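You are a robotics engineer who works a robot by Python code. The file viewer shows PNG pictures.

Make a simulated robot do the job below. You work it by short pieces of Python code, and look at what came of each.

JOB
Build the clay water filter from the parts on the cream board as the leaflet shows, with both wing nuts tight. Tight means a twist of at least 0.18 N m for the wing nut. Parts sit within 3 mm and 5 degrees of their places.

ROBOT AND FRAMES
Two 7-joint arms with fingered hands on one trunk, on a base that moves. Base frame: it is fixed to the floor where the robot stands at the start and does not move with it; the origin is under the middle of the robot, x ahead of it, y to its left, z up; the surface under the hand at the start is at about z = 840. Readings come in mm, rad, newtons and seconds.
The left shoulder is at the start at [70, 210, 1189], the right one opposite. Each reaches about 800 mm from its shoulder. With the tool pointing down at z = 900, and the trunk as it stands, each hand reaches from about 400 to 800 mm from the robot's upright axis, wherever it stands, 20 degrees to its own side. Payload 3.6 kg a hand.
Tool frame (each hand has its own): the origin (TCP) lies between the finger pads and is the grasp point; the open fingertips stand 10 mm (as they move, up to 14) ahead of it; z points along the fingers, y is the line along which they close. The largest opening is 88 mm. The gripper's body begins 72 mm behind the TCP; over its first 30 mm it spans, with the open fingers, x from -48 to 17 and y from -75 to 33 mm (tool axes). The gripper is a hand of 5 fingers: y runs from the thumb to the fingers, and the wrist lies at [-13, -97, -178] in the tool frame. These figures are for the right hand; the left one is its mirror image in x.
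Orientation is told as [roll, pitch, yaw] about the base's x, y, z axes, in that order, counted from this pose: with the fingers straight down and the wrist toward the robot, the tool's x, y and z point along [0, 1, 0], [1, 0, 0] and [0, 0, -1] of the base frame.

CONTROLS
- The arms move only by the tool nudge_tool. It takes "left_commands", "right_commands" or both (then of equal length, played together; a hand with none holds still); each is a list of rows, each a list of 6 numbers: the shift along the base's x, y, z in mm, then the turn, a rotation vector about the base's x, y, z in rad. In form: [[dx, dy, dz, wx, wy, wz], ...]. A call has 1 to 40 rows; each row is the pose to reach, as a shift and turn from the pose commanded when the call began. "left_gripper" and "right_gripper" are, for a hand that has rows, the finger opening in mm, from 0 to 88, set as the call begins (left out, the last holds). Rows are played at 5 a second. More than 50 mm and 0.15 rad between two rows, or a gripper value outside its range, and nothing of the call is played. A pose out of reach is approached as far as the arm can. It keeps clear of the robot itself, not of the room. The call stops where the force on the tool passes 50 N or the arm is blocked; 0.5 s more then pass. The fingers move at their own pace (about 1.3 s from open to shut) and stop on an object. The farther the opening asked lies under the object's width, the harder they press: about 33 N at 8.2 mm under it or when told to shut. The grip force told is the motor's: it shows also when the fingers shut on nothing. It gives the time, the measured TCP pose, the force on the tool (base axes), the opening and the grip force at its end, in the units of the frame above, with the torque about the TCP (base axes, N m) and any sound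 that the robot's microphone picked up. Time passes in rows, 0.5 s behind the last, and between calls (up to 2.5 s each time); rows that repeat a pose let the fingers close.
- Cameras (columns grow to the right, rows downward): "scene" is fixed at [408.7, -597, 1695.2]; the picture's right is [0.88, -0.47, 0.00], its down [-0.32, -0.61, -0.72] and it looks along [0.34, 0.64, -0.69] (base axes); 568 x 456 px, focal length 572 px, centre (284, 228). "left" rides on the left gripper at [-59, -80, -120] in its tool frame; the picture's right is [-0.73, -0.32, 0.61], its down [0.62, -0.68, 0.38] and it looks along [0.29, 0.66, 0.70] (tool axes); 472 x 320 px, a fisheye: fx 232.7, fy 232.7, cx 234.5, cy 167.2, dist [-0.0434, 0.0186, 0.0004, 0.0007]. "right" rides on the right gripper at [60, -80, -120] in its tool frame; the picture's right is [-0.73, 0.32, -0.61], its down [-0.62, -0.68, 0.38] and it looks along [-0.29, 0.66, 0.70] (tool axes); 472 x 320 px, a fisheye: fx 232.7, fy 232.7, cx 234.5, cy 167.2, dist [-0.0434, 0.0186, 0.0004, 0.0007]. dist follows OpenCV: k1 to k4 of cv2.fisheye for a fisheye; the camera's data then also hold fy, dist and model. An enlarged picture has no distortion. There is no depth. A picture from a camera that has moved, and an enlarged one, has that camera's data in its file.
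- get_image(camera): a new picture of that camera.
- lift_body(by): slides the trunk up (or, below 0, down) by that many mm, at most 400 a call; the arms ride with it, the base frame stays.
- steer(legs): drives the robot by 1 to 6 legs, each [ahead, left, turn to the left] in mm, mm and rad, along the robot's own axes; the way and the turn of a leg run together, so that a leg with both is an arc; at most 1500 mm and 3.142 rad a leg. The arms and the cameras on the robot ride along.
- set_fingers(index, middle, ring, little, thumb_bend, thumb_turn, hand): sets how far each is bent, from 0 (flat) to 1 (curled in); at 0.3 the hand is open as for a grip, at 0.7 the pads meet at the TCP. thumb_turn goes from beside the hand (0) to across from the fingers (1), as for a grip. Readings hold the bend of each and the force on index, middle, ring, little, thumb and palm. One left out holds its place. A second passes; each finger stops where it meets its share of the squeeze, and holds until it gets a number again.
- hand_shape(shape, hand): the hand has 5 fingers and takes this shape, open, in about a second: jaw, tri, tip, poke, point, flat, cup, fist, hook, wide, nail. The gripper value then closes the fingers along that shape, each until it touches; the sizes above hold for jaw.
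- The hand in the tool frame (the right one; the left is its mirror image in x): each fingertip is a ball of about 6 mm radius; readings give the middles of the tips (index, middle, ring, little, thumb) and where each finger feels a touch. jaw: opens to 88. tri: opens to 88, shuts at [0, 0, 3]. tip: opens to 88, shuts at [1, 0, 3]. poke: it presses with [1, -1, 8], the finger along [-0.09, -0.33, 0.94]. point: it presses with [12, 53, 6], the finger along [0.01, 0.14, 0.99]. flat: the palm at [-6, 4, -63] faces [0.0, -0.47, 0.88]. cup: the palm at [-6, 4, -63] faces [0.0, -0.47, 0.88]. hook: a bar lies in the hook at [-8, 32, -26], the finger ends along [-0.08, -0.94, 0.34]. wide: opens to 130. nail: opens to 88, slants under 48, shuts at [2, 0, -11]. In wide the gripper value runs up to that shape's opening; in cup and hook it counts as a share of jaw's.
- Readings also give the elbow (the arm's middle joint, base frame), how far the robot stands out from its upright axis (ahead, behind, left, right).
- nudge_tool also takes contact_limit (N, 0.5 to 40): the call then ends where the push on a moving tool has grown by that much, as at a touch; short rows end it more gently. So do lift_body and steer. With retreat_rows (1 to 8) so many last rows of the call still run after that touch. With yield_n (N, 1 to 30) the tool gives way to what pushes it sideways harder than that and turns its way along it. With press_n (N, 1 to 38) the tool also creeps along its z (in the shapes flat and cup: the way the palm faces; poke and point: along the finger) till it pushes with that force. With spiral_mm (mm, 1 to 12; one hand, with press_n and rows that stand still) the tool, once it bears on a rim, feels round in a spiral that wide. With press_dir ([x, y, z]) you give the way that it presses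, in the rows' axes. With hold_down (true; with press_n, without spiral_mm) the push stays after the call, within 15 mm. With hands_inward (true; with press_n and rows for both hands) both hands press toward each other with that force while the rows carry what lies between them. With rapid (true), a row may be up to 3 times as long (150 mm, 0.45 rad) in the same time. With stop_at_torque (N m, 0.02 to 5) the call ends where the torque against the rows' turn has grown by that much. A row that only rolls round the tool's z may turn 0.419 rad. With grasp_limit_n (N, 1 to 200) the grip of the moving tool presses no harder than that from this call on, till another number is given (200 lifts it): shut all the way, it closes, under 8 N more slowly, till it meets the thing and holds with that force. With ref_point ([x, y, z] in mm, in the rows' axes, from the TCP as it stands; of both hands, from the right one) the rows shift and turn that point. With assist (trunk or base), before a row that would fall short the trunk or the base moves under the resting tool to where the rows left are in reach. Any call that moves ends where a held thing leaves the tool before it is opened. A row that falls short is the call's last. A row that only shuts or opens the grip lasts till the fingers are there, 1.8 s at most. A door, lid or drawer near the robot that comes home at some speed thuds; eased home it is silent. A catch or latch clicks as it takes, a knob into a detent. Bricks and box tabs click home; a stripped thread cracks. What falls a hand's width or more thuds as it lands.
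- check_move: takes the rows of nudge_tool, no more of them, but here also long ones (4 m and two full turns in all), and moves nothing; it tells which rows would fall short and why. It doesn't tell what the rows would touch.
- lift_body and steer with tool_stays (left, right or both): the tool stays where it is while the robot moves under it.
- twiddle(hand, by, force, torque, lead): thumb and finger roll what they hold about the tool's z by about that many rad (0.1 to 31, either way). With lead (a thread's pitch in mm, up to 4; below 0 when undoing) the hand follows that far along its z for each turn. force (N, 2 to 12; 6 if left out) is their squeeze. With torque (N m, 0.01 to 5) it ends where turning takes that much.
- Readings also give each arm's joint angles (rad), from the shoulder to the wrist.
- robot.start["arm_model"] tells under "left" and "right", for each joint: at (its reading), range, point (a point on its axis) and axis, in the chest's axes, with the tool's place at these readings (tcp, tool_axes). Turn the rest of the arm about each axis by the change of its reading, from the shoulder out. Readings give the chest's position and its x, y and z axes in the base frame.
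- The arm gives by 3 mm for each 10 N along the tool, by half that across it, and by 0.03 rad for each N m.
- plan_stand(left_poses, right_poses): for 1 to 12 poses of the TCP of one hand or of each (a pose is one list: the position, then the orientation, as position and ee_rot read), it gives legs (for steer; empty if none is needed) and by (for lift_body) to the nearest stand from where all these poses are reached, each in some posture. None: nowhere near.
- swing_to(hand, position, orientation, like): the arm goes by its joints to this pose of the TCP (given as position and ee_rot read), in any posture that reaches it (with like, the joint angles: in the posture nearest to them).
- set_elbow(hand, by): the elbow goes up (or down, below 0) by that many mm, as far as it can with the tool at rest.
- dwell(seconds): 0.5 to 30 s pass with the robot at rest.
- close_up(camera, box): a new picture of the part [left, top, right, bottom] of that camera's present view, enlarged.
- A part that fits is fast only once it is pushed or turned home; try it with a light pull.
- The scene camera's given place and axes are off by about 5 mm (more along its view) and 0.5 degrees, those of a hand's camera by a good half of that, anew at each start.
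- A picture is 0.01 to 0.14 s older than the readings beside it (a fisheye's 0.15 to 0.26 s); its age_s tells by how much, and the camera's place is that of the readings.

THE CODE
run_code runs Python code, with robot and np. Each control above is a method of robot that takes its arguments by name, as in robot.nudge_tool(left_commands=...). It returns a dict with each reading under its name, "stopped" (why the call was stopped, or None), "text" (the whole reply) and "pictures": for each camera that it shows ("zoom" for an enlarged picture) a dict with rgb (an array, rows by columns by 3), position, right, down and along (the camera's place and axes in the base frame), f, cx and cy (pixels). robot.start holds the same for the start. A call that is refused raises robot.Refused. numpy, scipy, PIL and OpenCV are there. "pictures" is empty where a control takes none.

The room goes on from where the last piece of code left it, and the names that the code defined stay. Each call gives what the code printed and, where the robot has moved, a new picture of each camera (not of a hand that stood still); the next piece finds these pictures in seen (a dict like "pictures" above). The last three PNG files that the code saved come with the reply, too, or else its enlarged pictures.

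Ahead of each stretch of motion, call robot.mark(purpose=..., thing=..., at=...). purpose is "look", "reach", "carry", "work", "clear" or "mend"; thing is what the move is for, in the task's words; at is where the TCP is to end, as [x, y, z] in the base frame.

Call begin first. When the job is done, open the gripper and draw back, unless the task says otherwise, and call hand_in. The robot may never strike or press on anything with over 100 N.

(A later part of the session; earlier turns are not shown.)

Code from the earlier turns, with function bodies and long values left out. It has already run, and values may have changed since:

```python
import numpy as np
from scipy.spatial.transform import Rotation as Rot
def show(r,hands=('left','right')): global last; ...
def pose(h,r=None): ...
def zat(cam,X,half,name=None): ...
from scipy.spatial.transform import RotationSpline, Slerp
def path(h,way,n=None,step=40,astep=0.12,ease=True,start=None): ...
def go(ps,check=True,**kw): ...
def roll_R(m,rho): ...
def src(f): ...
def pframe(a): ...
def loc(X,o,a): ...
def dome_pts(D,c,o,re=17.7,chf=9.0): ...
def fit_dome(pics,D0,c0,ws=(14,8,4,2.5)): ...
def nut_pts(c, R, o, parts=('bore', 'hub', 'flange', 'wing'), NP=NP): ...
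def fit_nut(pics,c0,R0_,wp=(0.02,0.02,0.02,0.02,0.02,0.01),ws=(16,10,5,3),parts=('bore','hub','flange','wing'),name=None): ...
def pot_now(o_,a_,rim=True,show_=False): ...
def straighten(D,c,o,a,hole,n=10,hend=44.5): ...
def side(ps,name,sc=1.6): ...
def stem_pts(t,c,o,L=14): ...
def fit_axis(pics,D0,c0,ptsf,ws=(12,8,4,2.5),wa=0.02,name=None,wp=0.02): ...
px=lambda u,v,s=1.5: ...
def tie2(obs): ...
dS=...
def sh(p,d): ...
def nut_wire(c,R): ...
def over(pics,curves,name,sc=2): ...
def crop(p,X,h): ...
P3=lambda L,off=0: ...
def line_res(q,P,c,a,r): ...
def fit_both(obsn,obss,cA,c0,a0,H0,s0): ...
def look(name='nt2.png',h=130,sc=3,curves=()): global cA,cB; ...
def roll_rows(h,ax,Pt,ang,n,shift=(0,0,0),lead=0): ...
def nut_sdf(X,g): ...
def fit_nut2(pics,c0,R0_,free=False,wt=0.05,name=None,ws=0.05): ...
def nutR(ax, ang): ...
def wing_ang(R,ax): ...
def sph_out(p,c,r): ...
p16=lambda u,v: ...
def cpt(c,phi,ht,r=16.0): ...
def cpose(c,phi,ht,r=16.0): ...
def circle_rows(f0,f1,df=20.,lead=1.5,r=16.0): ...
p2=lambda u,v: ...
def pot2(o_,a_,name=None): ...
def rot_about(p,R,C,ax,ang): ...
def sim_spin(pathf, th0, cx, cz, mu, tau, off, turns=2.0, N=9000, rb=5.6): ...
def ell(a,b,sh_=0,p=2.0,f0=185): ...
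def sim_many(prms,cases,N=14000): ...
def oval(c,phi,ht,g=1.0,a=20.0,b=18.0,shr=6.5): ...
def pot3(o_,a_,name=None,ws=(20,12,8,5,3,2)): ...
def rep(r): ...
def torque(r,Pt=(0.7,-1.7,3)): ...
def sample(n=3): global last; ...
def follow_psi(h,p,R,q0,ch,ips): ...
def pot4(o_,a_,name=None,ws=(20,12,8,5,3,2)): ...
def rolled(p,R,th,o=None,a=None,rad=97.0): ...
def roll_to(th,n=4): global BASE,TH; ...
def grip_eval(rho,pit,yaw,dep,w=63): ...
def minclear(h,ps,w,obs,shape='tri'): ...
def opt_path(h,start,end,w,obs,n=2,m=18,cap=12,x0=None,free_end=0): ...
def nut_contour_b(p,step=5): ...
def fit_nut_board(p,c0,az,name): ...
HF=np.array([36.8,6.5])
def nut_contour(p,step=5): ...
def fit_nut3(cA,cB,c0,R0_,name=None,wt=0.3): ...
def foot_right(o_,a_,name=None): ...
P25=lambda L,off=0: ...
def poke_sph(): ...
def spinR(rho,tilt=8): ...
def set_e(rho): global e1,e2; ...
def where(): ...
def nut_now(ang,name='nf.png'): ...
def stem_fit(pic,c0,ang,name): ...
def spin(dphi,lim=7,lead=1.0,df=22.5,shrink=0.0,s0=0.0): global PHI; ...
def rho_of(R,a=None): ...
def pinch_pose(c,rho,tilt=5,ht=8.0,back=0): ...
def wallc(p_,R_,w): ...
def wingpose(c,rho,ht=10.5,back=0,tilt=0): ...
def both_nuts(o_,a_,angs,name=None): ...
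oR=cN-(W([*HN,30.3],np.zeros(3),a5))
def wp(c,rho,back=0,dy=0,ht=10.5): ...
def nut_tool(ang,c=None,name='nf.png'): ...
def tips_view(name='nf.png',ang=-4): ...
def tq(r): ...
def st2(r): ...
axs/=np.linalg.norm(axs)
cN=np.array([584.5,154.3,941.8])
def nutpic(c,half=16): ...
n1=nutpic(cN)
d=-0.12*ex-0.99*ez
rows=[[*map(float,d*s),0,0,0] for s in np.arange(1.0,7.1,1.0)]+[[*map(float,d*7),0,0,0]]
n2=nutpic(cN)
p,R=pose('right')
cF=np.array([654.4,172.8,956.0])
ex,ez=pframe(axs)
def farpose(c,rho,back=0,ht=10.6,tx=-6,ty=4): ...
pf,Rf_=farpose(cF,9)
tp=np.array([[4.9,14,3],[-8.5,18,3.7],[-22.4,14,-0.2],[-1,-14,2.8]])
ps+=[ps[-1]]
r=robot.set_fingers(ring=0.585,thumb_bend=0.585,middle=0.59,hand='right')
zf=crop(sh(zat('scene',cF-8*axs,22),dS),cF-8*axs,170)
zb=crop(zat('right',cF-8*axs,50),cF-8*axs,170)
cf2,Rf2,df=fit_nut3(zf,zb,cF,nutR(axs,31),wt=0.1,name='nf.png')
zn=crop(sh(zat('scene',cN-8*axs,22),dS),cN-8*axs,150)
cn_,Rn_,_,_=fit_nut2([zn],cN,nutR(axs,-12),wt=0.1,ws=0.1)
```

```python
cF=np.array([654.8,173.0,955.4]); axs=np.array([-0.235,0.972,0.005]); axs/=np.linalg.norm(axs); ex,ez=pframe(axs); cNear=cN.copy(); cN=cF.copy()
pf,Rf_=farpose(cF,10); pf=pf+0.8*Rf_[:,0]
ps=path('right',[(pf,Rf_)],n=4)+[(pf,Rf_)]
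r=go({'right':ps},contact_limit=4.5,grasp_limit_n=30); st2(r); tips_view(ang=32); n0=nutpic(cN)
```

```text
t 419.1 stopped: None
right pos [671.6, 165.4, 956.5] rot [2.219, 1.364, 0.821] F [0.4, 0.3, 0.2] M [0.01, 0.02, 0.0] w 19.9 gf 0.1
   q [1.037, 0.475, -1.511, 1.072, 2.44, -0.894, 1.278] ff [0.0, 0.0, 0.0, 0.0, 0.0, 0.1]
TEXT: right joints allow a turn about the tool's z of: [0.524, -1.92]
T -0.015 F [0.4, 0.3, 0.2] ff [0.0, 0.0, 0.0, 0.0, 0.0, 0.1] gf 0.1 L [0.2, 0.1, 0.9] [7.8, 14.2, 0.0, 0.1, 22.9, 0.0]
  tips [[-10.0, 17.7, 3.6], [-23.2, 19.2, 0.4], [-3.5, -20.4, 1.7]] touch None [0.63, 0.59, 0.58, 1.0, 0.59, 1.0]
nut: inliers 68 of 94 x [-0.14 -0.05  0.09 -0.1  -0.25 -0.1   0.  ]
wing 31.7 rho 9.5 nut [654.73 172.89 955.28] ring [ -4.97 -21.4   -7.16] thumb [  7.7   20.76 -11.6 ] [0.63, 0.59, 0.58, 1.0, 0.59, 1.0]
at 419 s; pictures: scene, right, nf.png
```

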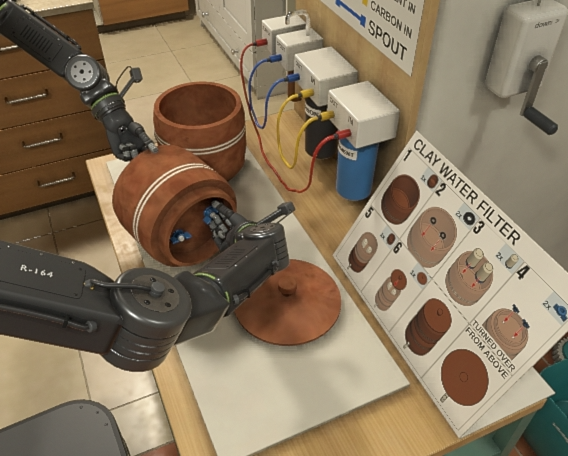

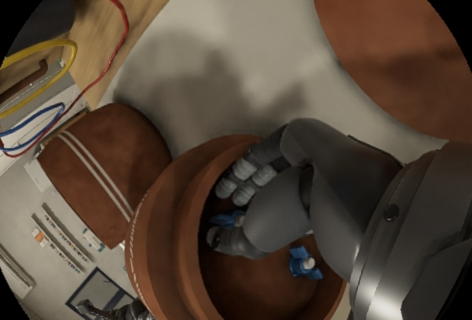

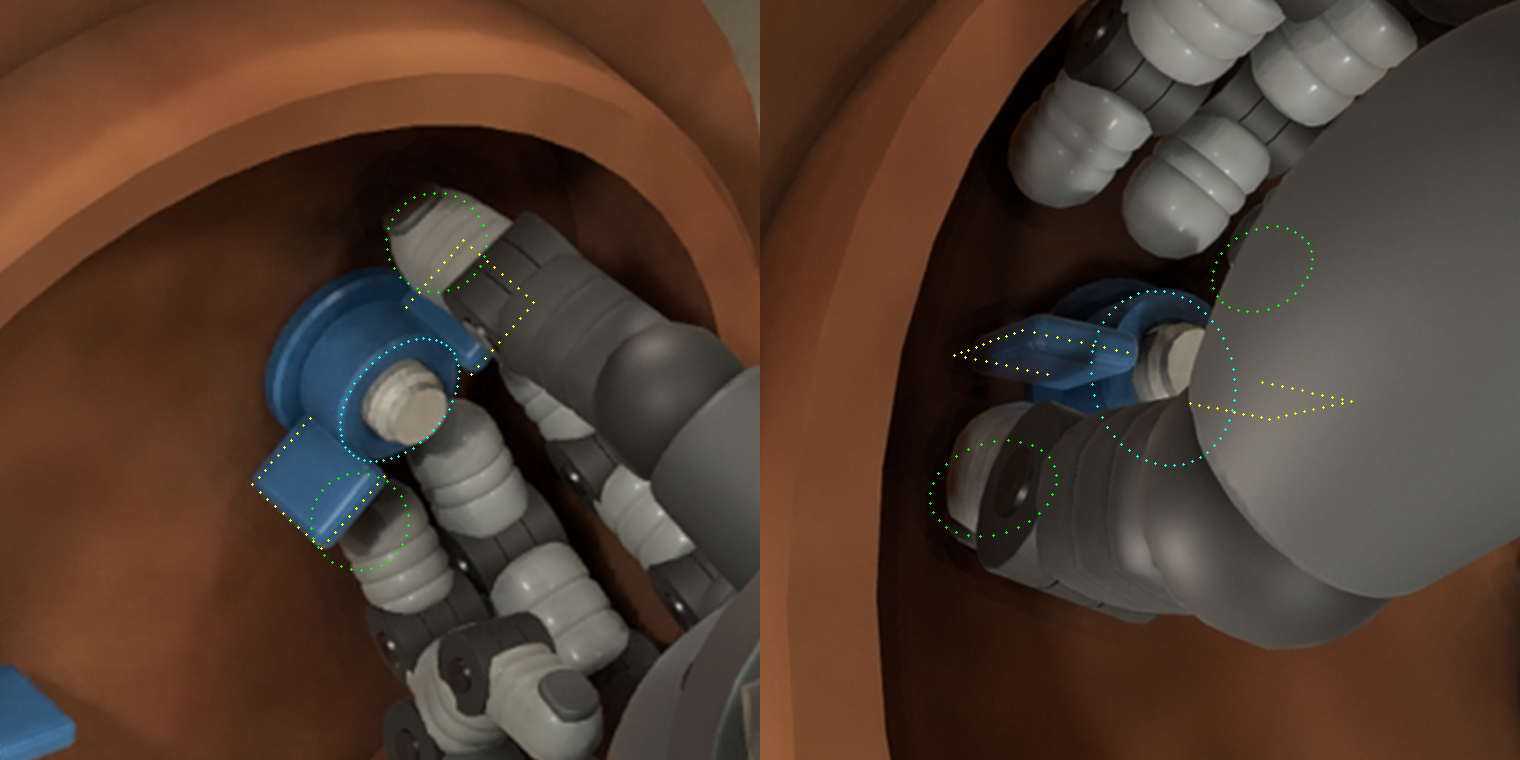

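```python
p,R=pose('right'); Pq=tuple((cN-10*axs-p)@R)
rows=roll_rows('right',axs,Pq,np.radians(5),2,shift=-2.0*R[:,0]-0.5*axs)
r=robot.nudge_tool(right_commands=rows); show(r,('right',)); st2(r)
robot.mark(purpose='work',thing='first wing nut',at=list(map(float,pose('right')[0])))
r=robot.set_fingers(ring=0.69,thumb_bend=0.70,hand='right'); show(r,()); st2(r); tips_view(ang=30)
```

```text
t 419.9 stopped: None
right pos [668.9, 163.4, 956.2] rot [2.531, 1.427, 1.128] F [-0.3, -0.2, -0.2] M [0.01, -0.03, 0.01] w 19.9 gf 0.0
   q [1.054, 0.468, -1.534, 1.059, 2.443, -0.932, 1.354] ff [0.1, 0.0, 0.0, 0.1, 0.0, 0.0]
TEXT: right joints allow a turn about the tool's z of: [0.349, -2.094]
T 0.029 F [-0.3, -0.2, -0.2] ff [0.1, 0.0, 0.0, 0.1, 0.0, 0.0] gf 0.0 L [1.4, 0.1, 0.6] [6.6, 14.6, 0.0, 0.1, 22.4, 0.0]
  tips [[-10.0, 17.7, 3.6], [-23.2, 19.2, 0.4], [-3.5, -20.4, 1.7]] touch None [0.63, 0.59, 0.58, 1.0, 0.59, 1.0]
t 420.9 stopped: None
T 0.104 F [-0.02, -0.37, 1.16] ff [0.0, 0.0, 0.0, 0.0, 0.0, 0.0] gf 0.0 L [-0.7, 1.1, 0.7] [7.2, 14.9, 0.0, 0.0, 22.5, 0.0]
  tips [[-10.0, 17.7, 3.6], [-23.0, 11.5, 1.4], [-5.1, -13.3, 2.4]] touch None [0.63, 0.59, 0.64, 1.0, 0.68, 1.0]
nut: inliers 65 of 90 x [-0.41  0.23 -0.18 -0.31 -0.2   0.37  0.  ]
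wing 31.1 rho 4.9 nut [654.3  173.06 955.39] ring [ -9.28 -11.94  -7.76] thumb [  6.26  14.26 -10.71] [0.63, 0.59, 0.64, 1.0, 0.68, 1.0]
at 421 s; pictures: scene, right, left, nf.png
```

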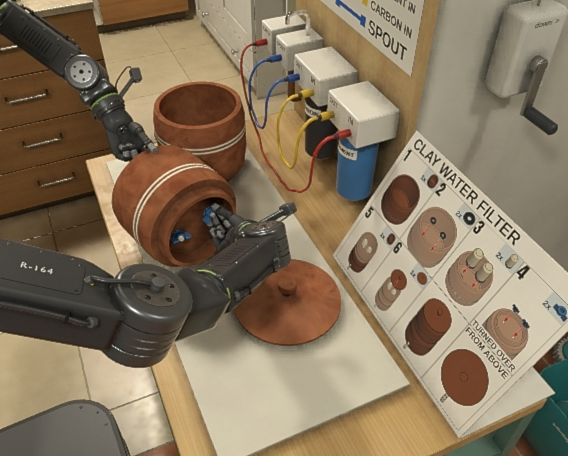

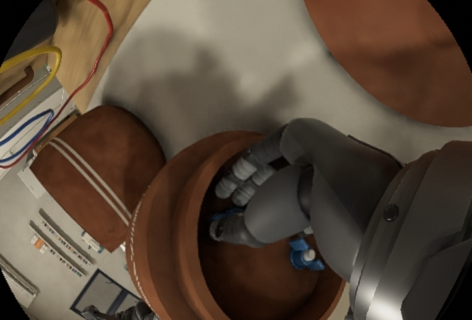

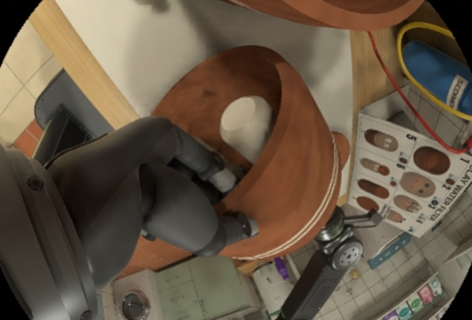

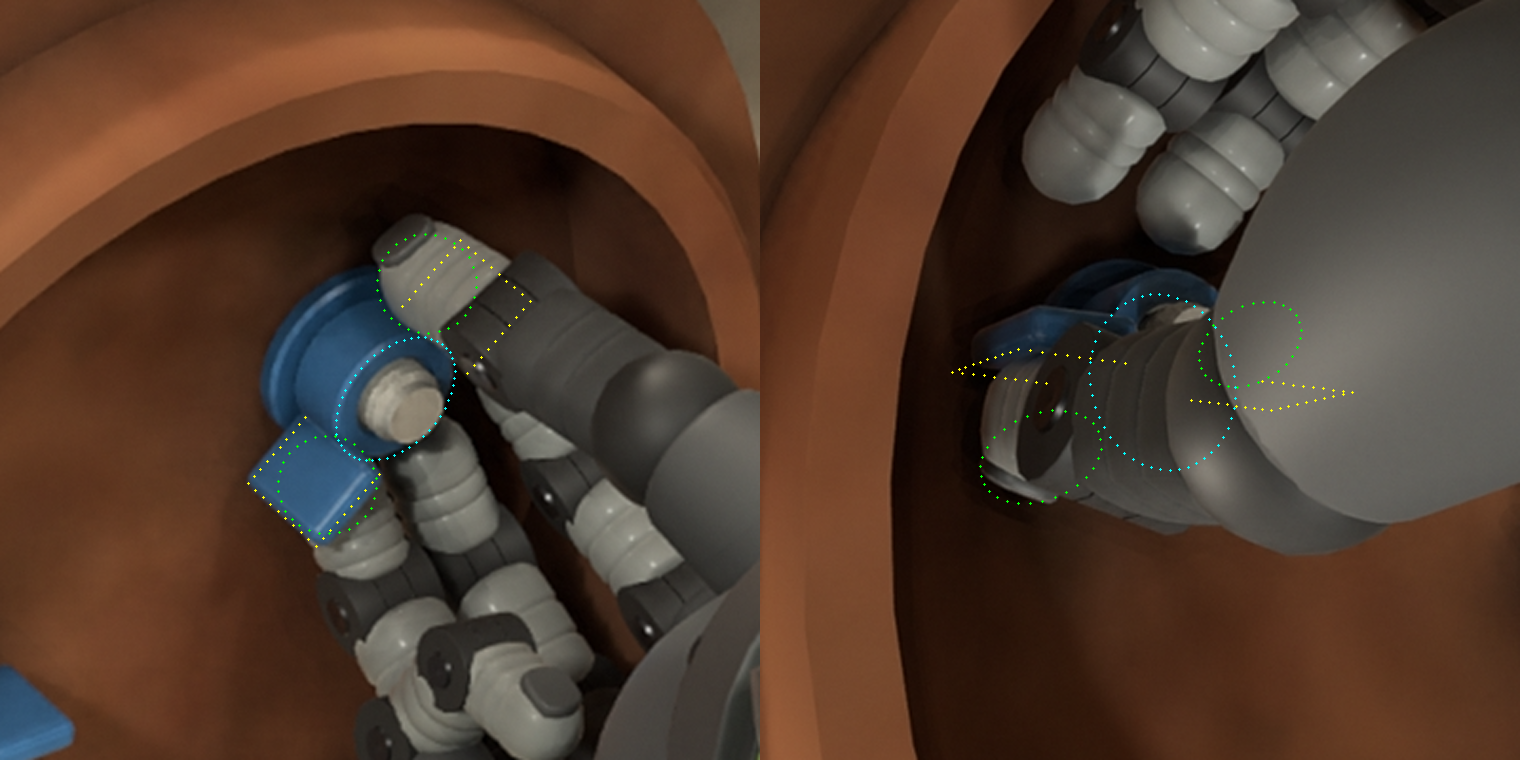

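```python
n0=nutpic(cN)
r=robot.set_fingers(ring=0.77,thumb_bend=0.79,hand='right'); show(r,()); st2(r)
r=robot.dwell(seconds=0.5); last=r; st2(r); n1=nutpic(cN); side([n0,n1],'z.png',1.4)
```

```text
t 421.8 stopped: None
T 0.22 F [-0.61, 0.51, 1.8] ff [0.1, 0.0, 0.1, 0.0, 0.0, 0.0] gf 0.1 L [-0.2, 0.6, 1.8] [7.1, 14.7, 0.1, 0.0, 22.6, 0.1]
  tips [[-10.0, 17.7, 3.6], [-23.1, 10.2, 0.1], [-3.9, -11.0, 2.9]] touch None [0.63, 0.59, 0.67, 1.0, 0.68, 1.0]
T 0.246 F [-1.63, 1.54, 1.46] ff [0.1, 0.1, 0.0, 0.0, 0.1, 0.0] gf 0.0 L [1.1, -0.4, 0.6] [7.1, 14.4, 0.1, 0.0, 22.6, 0.0]
  tips [[-10.0, 17.7, 3.6], [-22.1, 9.2, 0.4], [-3.3, -10.9, 2.7]] touch None [0.63, 0.59, 0.68, 1.0, 0.68, 1.0]
at 422 s; pictures: scene, right, left, z.png
```

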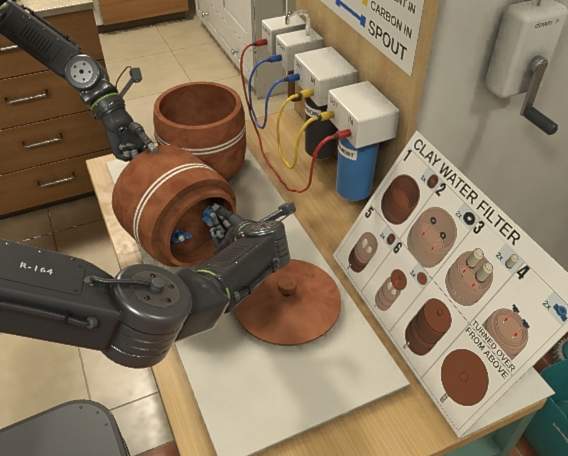

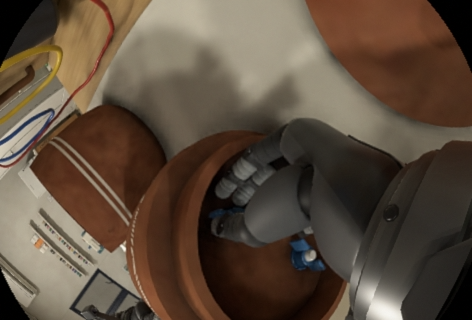

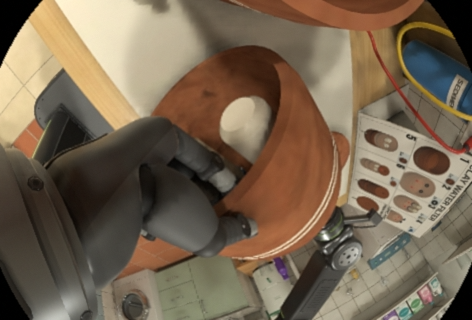

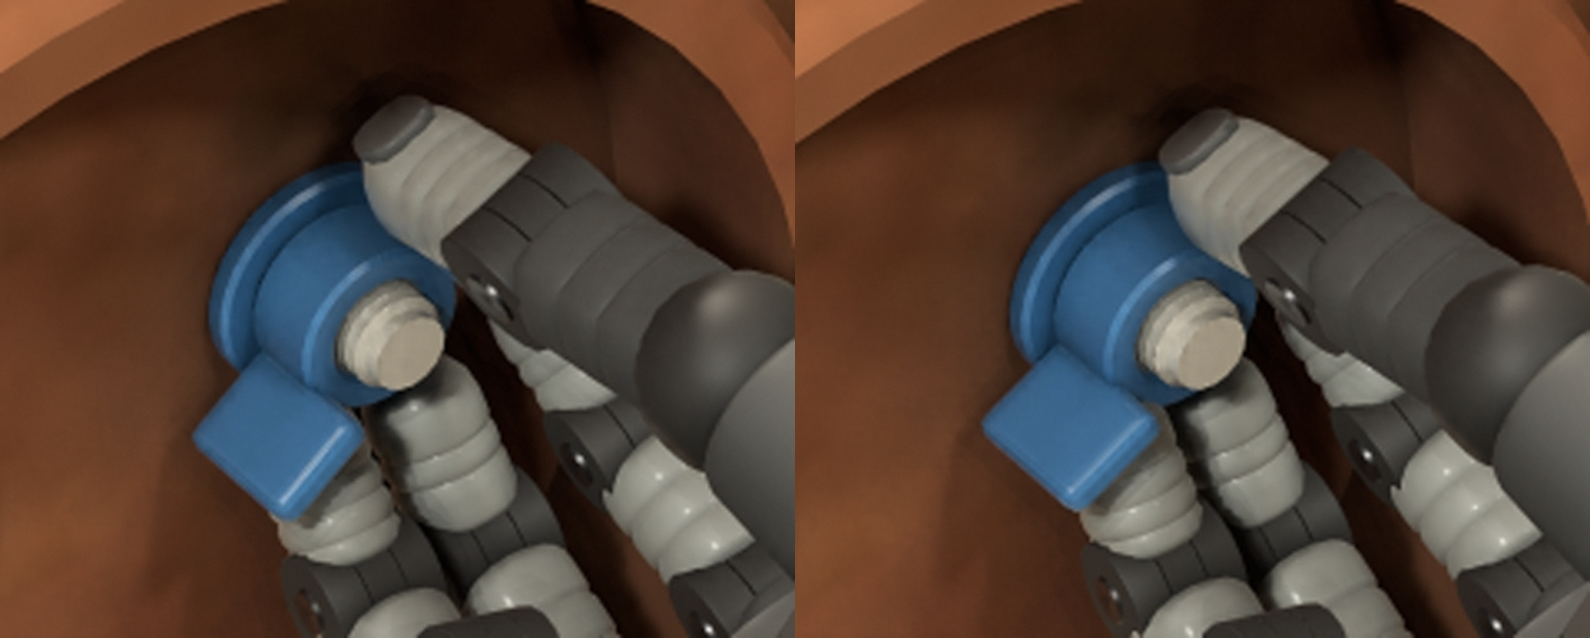

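```python
r=robot.set_fingers(ring=0.84,thumb_bend=0.85,hand='right'); show(r,()); st2(r)
r=robot.dwell(seconds=0.5); last=r; st2(r); n2=nutpic(cN); side([n1,n2],'z.png',1.4)
```

```text
t 423.8 stopped: None
T 0.229 F [-2.11, 1.62, 3.42] ff [0.1, 1.8, 0.0, 0.1, 0.1, 0.1] gf 0.6 L [1.6, -1.4, 1.7] [7.5, 14.9, 0.1, 0.1, 23.7, 0.1]
  tips [[-10.0, 17.7, 3.6], [-23.1, 8.2, -1.3], [-0.5, -6.6, 2.0]] touch [None, [-12.8, 16.5, 9.5], None, None, None] [0.63, 0.59, 0.7, 1.0, 0.68, 1.0]
T 0.286 F [0.8, 2.27, 3.61] ff [0.0, 2.4, 0.0, 0.0, 0.0, 0.0] gf 1.9 L [0.2, -2.0, 1.0] [7.9, 14.9, 0.0, 0.1, 23.7, 0.0]
  tips [[-9.3, 18.1, 3.7], [-26.4, 5.5, -3.7], [-0.3, -5.9, 2.0]] touch [None, [-11.8, 17.3, 9.9], None, None, None] [0.63, 0.59, 0.71, 1.0, 0.68, 1.0]
at 424 s; pictures: scene, right, left, z.png
```

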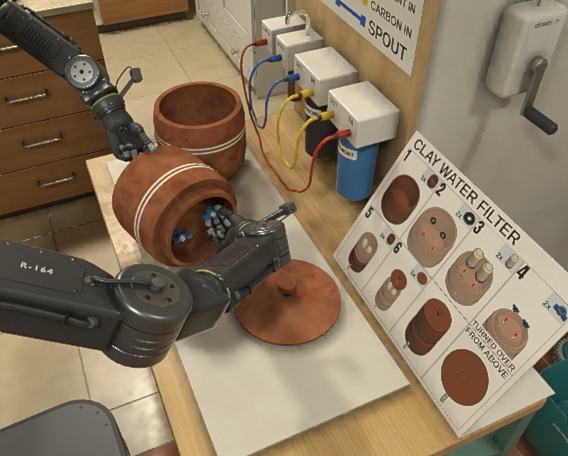

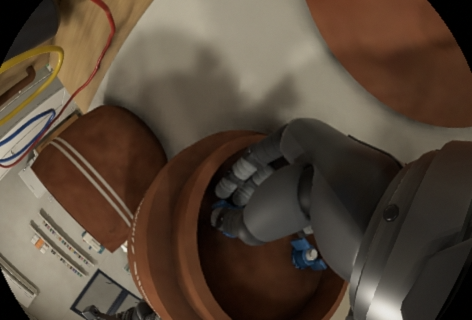

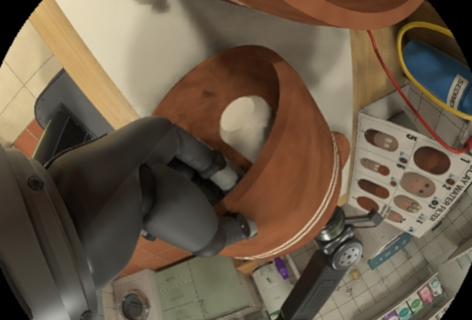

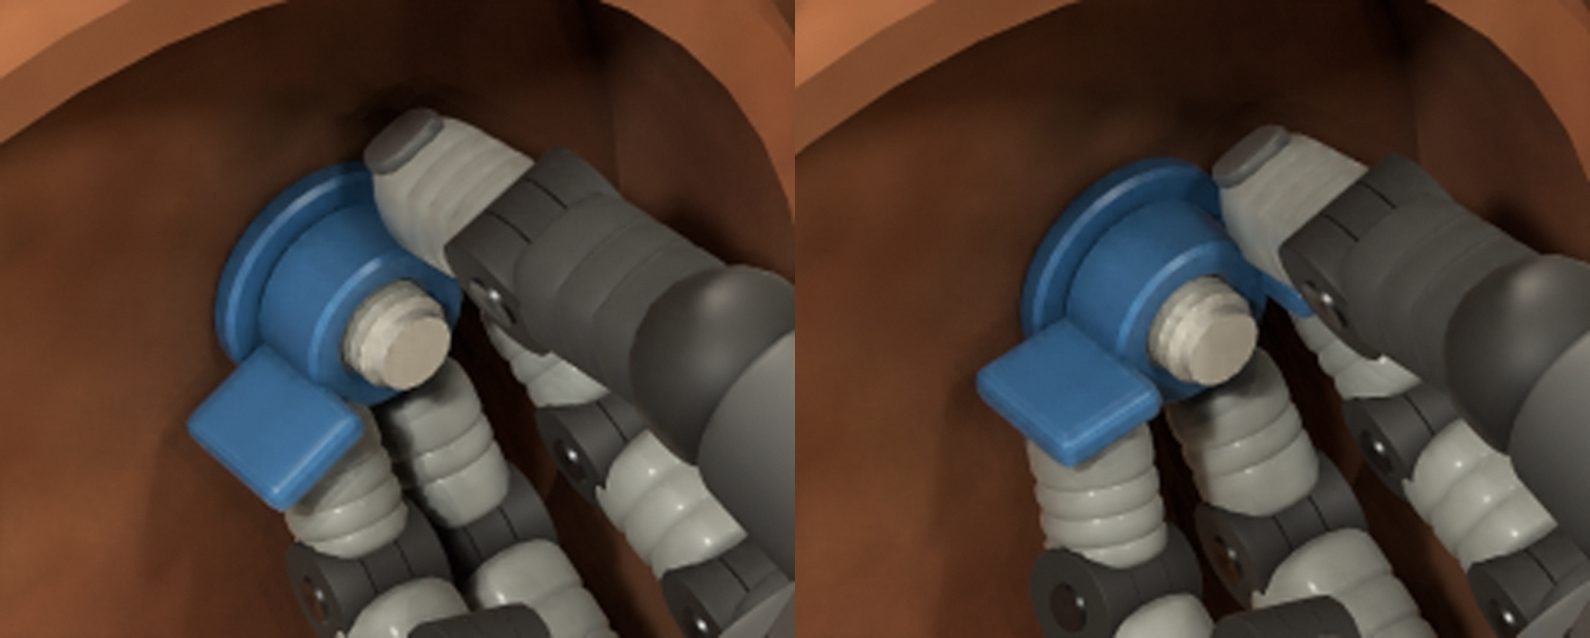

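```python
robot.mark(purpose='clear',thing='first wing nut',at=list(map(float,pose('right')[0]-20*axs)))
r=robot.set_fingers(ring=0.64,thumb_bend=0.62,middle=0.605,hand='right'); show(r,('right',)); st2(r)
p,R=pose('right'); cF=cN.copy(); cN=cNear.copy()+np.array([0.8,0,0])
pn,Rn_=farpose(cN,-16,tx=-3,ty=3)
tp=np.array([[4.9,13,3],[-9,15.5,3.7],[-22.8,13,-0.2],[-2,-15.5,2.6]])
for t in tp: print(loc(pn+Rn_@t,cN,axs))
for t in ([4.9,38,-17],[-9,41,-17],[-23,37,-19],[-27,29,-10]):
    l=loc(pn+Rn_@np.array(t),cN,axs); print('back r',np.hypot(l[0]-37,l[1]-7.5),l[2])
ps=[(p-8*axs,R),(p-18*axs-3*ex,R)]
pb,Rb_=farpose(cN,-16,back=19,tx=-3,ty=3)
ps+=path('right',[((ps[-1][0]+pb)/2-4*axs,Slerp([0,1],Rot.from_matrix([R,Rb_]))(0.5).as_matrix()),(pb,Rb_)],start=ps[-1],step=22,ease=False); ps+=[ps[-1]]
robot.mark(purpose='reach',thing='second wing nut',at=list(map(float,pn)))
r=go({'right':ps}); st2(r)
zf=crop(sh(zat('scene',cF-8*axs,22),dS),cF-8*axs,170); zb=crop(zat('right',cF-8*axs,50),cF-8*axs,170)
cf2,Rf2,df=fit_nut3(zf,zb,cF,nutR(axs,13),wt=0.1,name='z.png'); print(cf2,cf2-df,Rf2[:,2],wing_ang(Rf2,axs))
zn=crop(sh(zat('scene',cN-8*axs,22),dS),cN-8*axs,170); zb=crop(zat('right',cN-8*axs,50),cN-8*axs,170)
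cn2,Rn2,dn=fit_nut3(zn,zb,cN,nutR(axs,-12),wt=0.1,name='nf.png'); print(cn2,cn2-dn,Rn2[:,2],wing_ang(Rn2,axs))
```

```text
t 425.2 stopped: None
right pos [669.6, 162.4, 956.4] rot [2.526, 1.427, 1.12] F [-0.5, -0.7, 0.3] M [0.0, -0.02, 0.01] w 15.2 gf 0.0
   q [1.056, 0.466, -1.534, 1.056, 2.443, -0.934, 1.353] ff [0.0, 0.0, 0.0, 0.0, 0.0, 0.0]
T 0.035 F [-0.15, 0.25, 1.34] ff [0.0, 0.0, 0.0, 0.0, 0.0, 0.0] gf 0.0 L [-1.7, -0.5, 0.5] [6.8, 15.3, 0.0, 0.0, 23.0, 0.0]
  tips [[-9.8, 16.1, 2.8], [-22.9, 13.6, 0.3], [-3.2, -15.7, 2.0]] touch None [0.63, 0.6, 0.64, 1.0, 0.63, 1.0]
[ 12.45 -17.03  -9.09]
[ -1.52 -15.54  -7.54]
[-14.32  -9.45 -10.84]
[ 13.65  12.23 -10.62]
back r 59.12614014699202 -27.72869525050938
back r 67.28374494146014 -26.845214562070367
back r 71.90024420993886 -28.317381039536823
back r 68.10714481738992 -19.551663233787835
t 427.6 stopped: None
right pos [602.9, 126.1, 938.6] rot [-1.733, 1.288, -3.127] F [0.4, 0.2, 0.7] M [-0.01, 0.01, -0.02] w 15.6 gf 0.0
   q [1.093, 0.599, -1.672, 1.239, 2.443, -1.042, 1.655] ff [0.1, 0.1, 0.1, 0.1, 0.0, 0.0]
TEXT: right joints allow a turn about the tool's z of: [0.349, -2.618]
T -0.003 F [0.4, 0.2, 0.7] ff [0.1, 0.1, 0.1, 0.1, 0.0, 0.0] gf 0.0 L [-1.6, 0.4, 1.4] [6.8, 15.5, 0.0, 0.1, 23.1, 0.0]
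  tips [[-9.8, 16.1, 2.8], [-22.9, 13.6, 0.3], [-3.2, -15.7, 2.0]] touch None [0.63, 0.6, 0.64, 1.0, 0.63, 1.0]
nut: inliers 188 of 188 x [-1.53 -2.05  1.73 -0.08  0.36 -3.2   0.  ]
nut: inliers 190 of 191 x [ 2.87  0.43 -3.4   0.31  0.02 -0.05  0.  ]
rays 42 deg; tie [-2.2 -1.1 -1.9] along right ray 2.0
[653.61 172.97 952.64] [655.78 174.11 954.55] [ 0.25 -0.97 -0.01] 3.7476646196267227
nut: inliers 61 of 62 x [-1.73 -3.7   0.13 -0.01  0.59 -0.09  0.  ]
nut: inliers 116 of 124 x [ 5.47 -1.95 -5.44 -0.25 -0.11  0.08  0.  ]
rays 54 deg; tie [-1.2 -2.  -2.3] along right ray -1.2
[583.73 152.73 938.83] [584.95 154.72 941.09] [ 0.26 -0.97 -0.  ] 167.85006551287736
at 428 s; pictures: scene, right, left, z.png, nf.png
```

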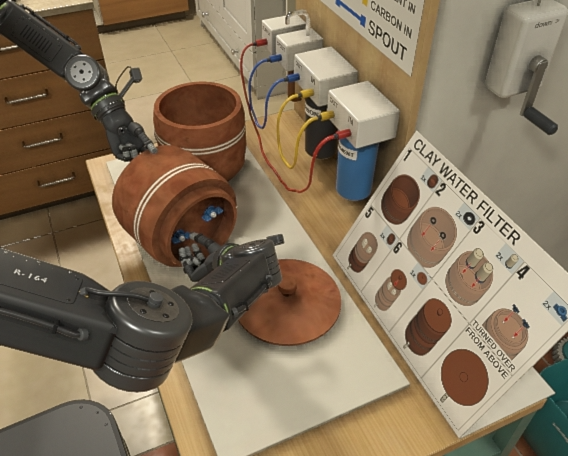

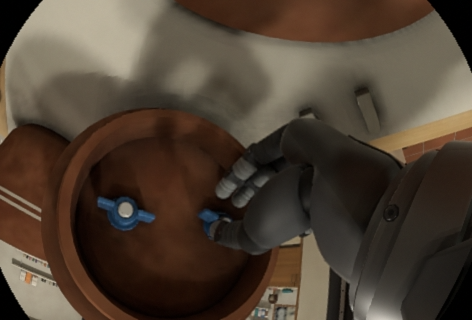

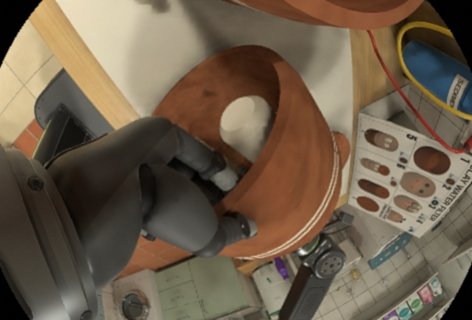

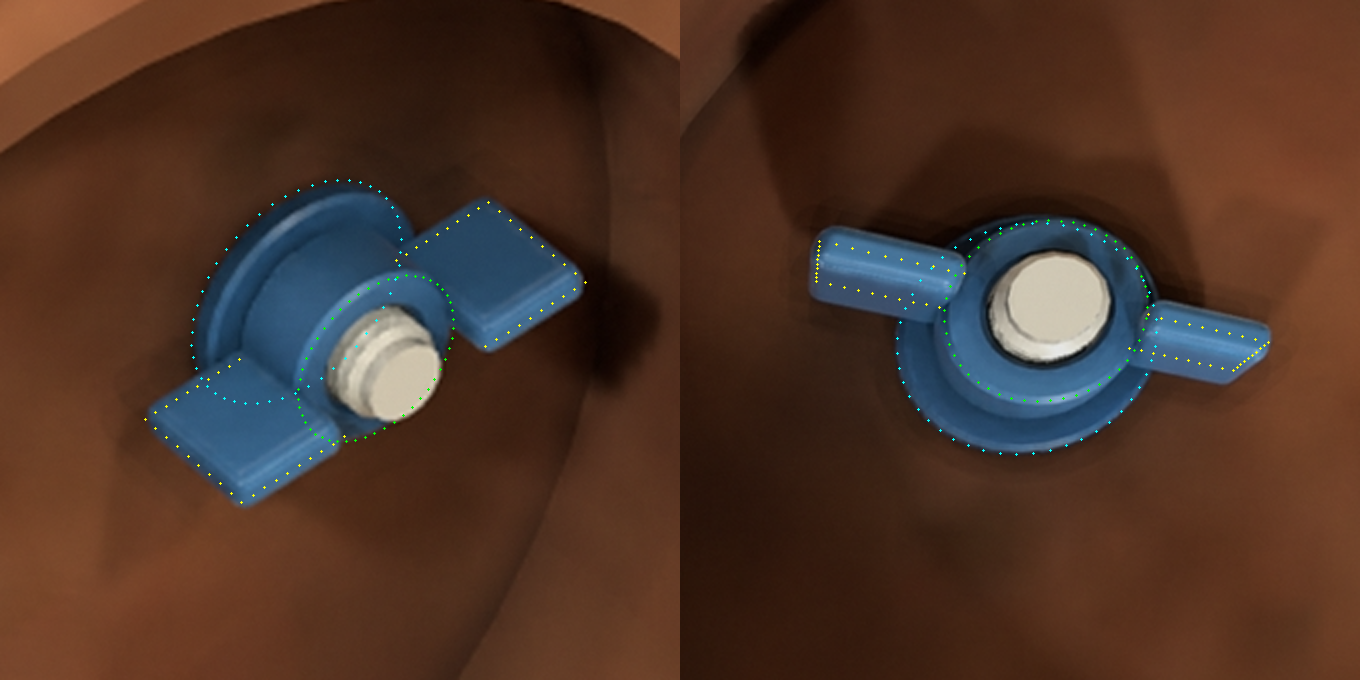

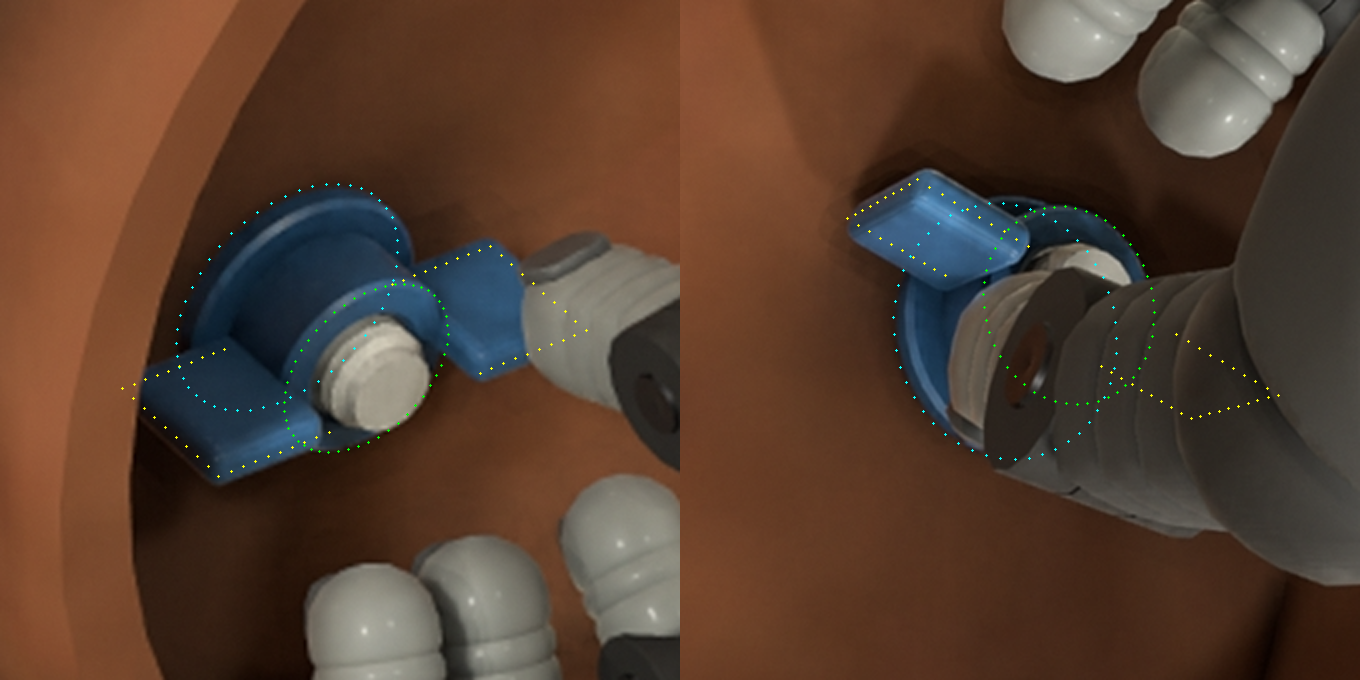

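```python
cN=np.array([584.9,154.7,941.1]); axs=np.array([-0.25,0.968,0.004]); axs/=np.linalg.norm(axs); ex,ez=pframe(axs)
pn,Rn_=farpose(cN,-18,tx=-3,ty=3,ht=10.0); pn=pn-0.3*Rn_[:,0]
ps=path('right',[(pn-8*axs-0.8*Rn_[:,1],Rn_),(pn-0.5*Rn_[:,1],Rn_)],n=4); ps+=[ps[-1]]
r=go({'right':ps},contact_limit=4.5); st2(r); tips_view(ang=-12); n0=nutpic(cN)
```

```text
t 429.0 stopped: None
right pos [600.9, 146.8, 937.5] rot [-1.688, 1.246, -3.061] F [-0.3, -0.4, -0.3] M [-0.02, -0.02, -0.01] w 15.6 gf 0.0
   q [1.103, 0.543, -1.682, 1.22, 2.435, -1.054, 1.71] ff [0.0, 0.1, 0.0, 0.0, 0.0, 0.1]
TEXT: right joints allow a turn about the tool's z of: [0.349, -2.618]
T 0.009 F [-0.3, -0.4, -0.3] ff [0.0, 0.1, 0.0, 0.0, 0.0, 0.1] gf 0.0 L [-1.8, -1.3, 1.3] [6.7, 15.4, 0.0, 0.1, 22.9, 0.0]
  tips [[-9.8, 16.1, 2.8], [-22.9, 13.6, 0.3], [-3.2, -15.7, 2.0]] touch None [0.63, 0.6, 0.64, 1.0, 0.63, 1.0]
nut: inliers 34 of 74 x [ 0.88  0.02  0.21 -0.08 -1.23  2.03  0.  ]
wing 173.8 rho -18.5 nut [585.79 154.71 940.94] ring [-12.44  -9.18  -9.59] thumb [ 15.54  12.41 -10.32] [0.63, 0.6, 0.64, 1.0, 0.63, 1.0]
at 429 s; pictures: scene, right, nf.png
```

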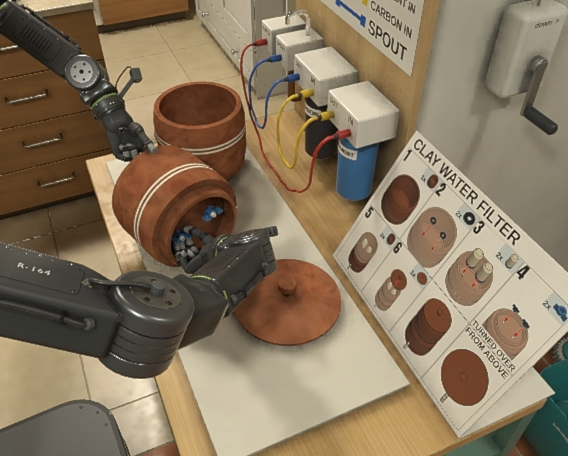

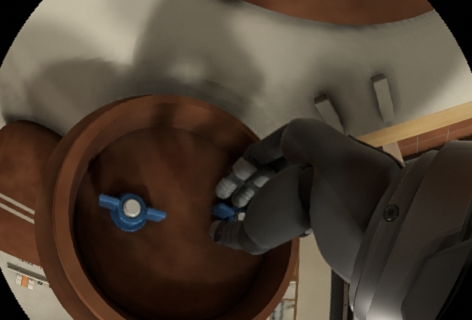

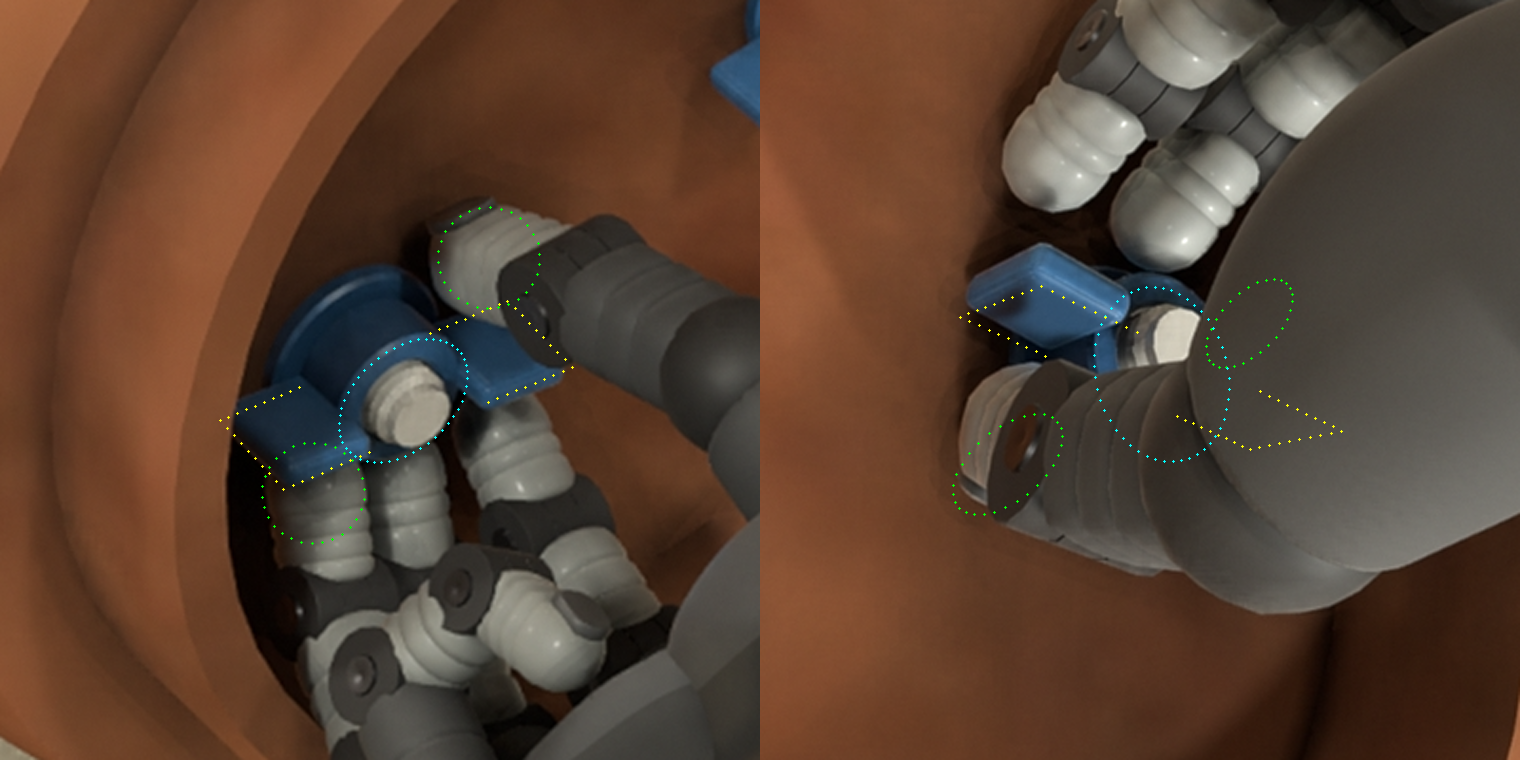

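```python
robot.mark(purpose='work',thing='second wing nut',at=list(map(float,pose('right')[0])))
r=robot.set_fingers(ring=0.67,thumb_bend=0.69,hand='right'); show(r,()); st2(r)
p,R=pose('right'); Pq=tuple((cN-10*axs-p)@R)
rows=roll_rows('right',axs,Pq,np.radians(12),4,shift=-1.2*R[:,0])
r=robot.nudge_tool(right_commands=rows,stop_at_torque=0.25); show(r,('right',)); st2(r); tips_view(ang=-12); n1=nutpic(cN)
```

```text
t 429.9 stopped: None
T -0.001 F [0.0, -0.13, -0.06] ff [0.1, 0.0, 0.0, 0.0, 0.1, 0.0] gf 0.0 L [-2.7, 0.0, 0.7] [6.7, 15.4, 0.1, 0.0, 23.1, 0.1]
  tips [[-9.8, 16.1, 2.8], [-24.0, 11.3, -0.8], [-3.2, -9.2, 2.6]] touch None [0.63, 0.6, 0.65, 1.0, 0.68, 1.0]
t 431.3 stopped: None
right pos [597.2, 146.9, 935.9] rot [-1.619, 1.039, -2.995] F [1.3, -1.0, 0.9] M [-0.03, -0.06, 0.08] w 10.9 gf 1.1
   q [1.112, 0.476, -1.7, 1.098, 2.487, -1.213, 1.833] ff [0.1, 2.7, 0.4, 0.0, 0.0, 0.0]
TEXT: right joints allow a turn about the tool's z of: [0.175, -2.793]
T 0.064 F [1.3, -1.0, 0.9] ff [0.1, 2.7, 0.4, 0.0, 0.0, 0.0] gf 1.1 L [-2.1, 0.2, 1.1] [6.4, 15.7, 0.1, 0.1, 23.3, 0.1]
  tips [[-8.6, 16.9, 2.7], [-23.1, 11.9, 0.6], [-3.7, -10.5, 2.5]] touch [None, [-10.4, 42.4, -19.0], [-29.5, 32.2, -19.2], None, None] [0.63, 0.6, 0.64, 1.0, 0.68, 1.0]
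nut: inliers 44 of 80 x [-0.45 -0.15 -0.26 -0.18 -0.02  0.49  0.  ]
wing 169.4 rho -30.5 nut [584.38 154.83 941.05] ring [-15.9   -3.71  -8.4 ] thumb [12.23  5.82 -8.51] [0.63, 0.6, 0.64, 1.0, 0.68, 1.0]
at 431 s; pictures: scene, right, nf.png
```

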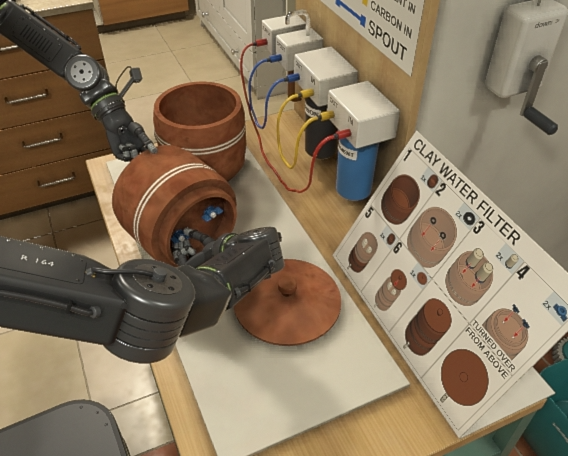

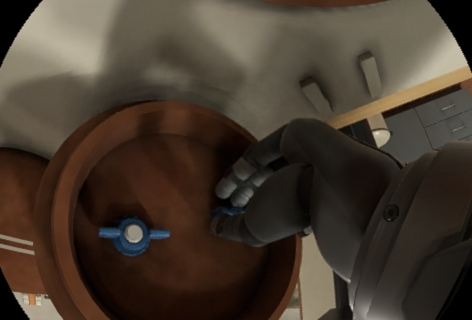

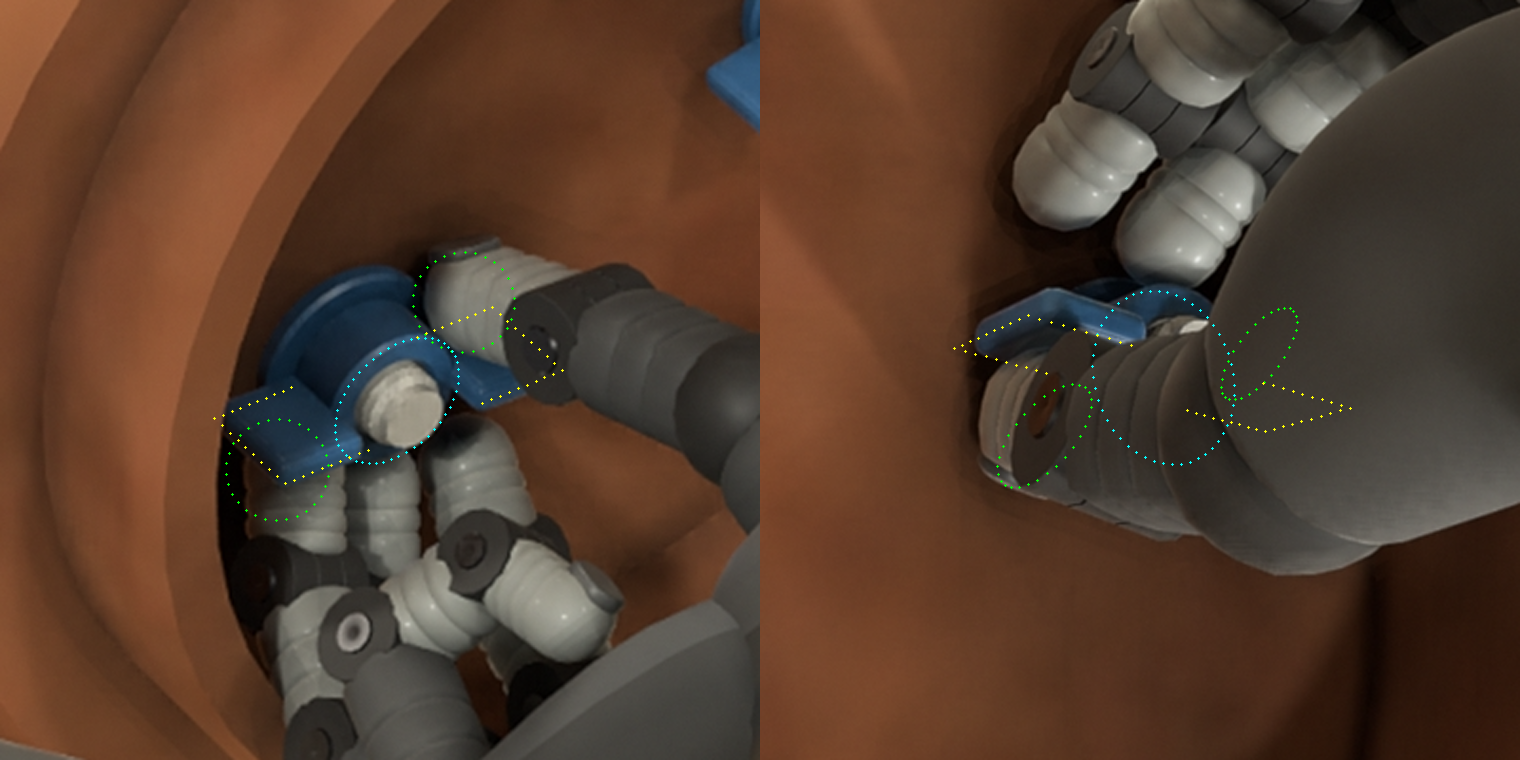

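```python
r=robot.set_fingers(ring=0.79,thumb_bend=0.80,hand='right'); show(r,()); st2(r)
r=robot.dwell(seconds=0.5); last=r; st2(r); n2=nutpic(cN); side([n1,n2],'z.png',1.4)
```

```text
t 432.8 stopped: None
T 0.286 F [0.09, -0.25, 1.12] ff [0.1, 0.1, 0.0, 0.1, 0.0, 0.0] gf 0.7 L [0.0, 0.8, 1.2] [7.4, 15.0, 0.1, 0.1, 23.6, 0.0]
  tips [[-8.6, 16.9, 2.7], [-22.8, 10.8, 0.4], [-3.2, -9.1, 1.3]] touch None [0.63, 0.6, 0.66, 1.0, 0.68, 1.0]
T 0.259 F [-2.11, -0.45, 1.41] ff [0.1, 0.8, 0.4, 0.0, 0.0, 0.0] gf 0.8 L [-0.3, 0.6, 1.4] [6.0, 15.7, 0.0, 0.0, 22.6, 0.0]
  tips [[-8.6, 16.9, 2.7], [-22.8, 10.8, 0.4], [-3.2, -9.1, 1.3]] touch [None, [-10.4, 43.1, -19.3], [-29.1, 32.1, -19.1], None, None] [0.63, 0.6, 0.66, 1.0, 0.68, 1.0]
at 433 s; pictures: scene, z.png
```

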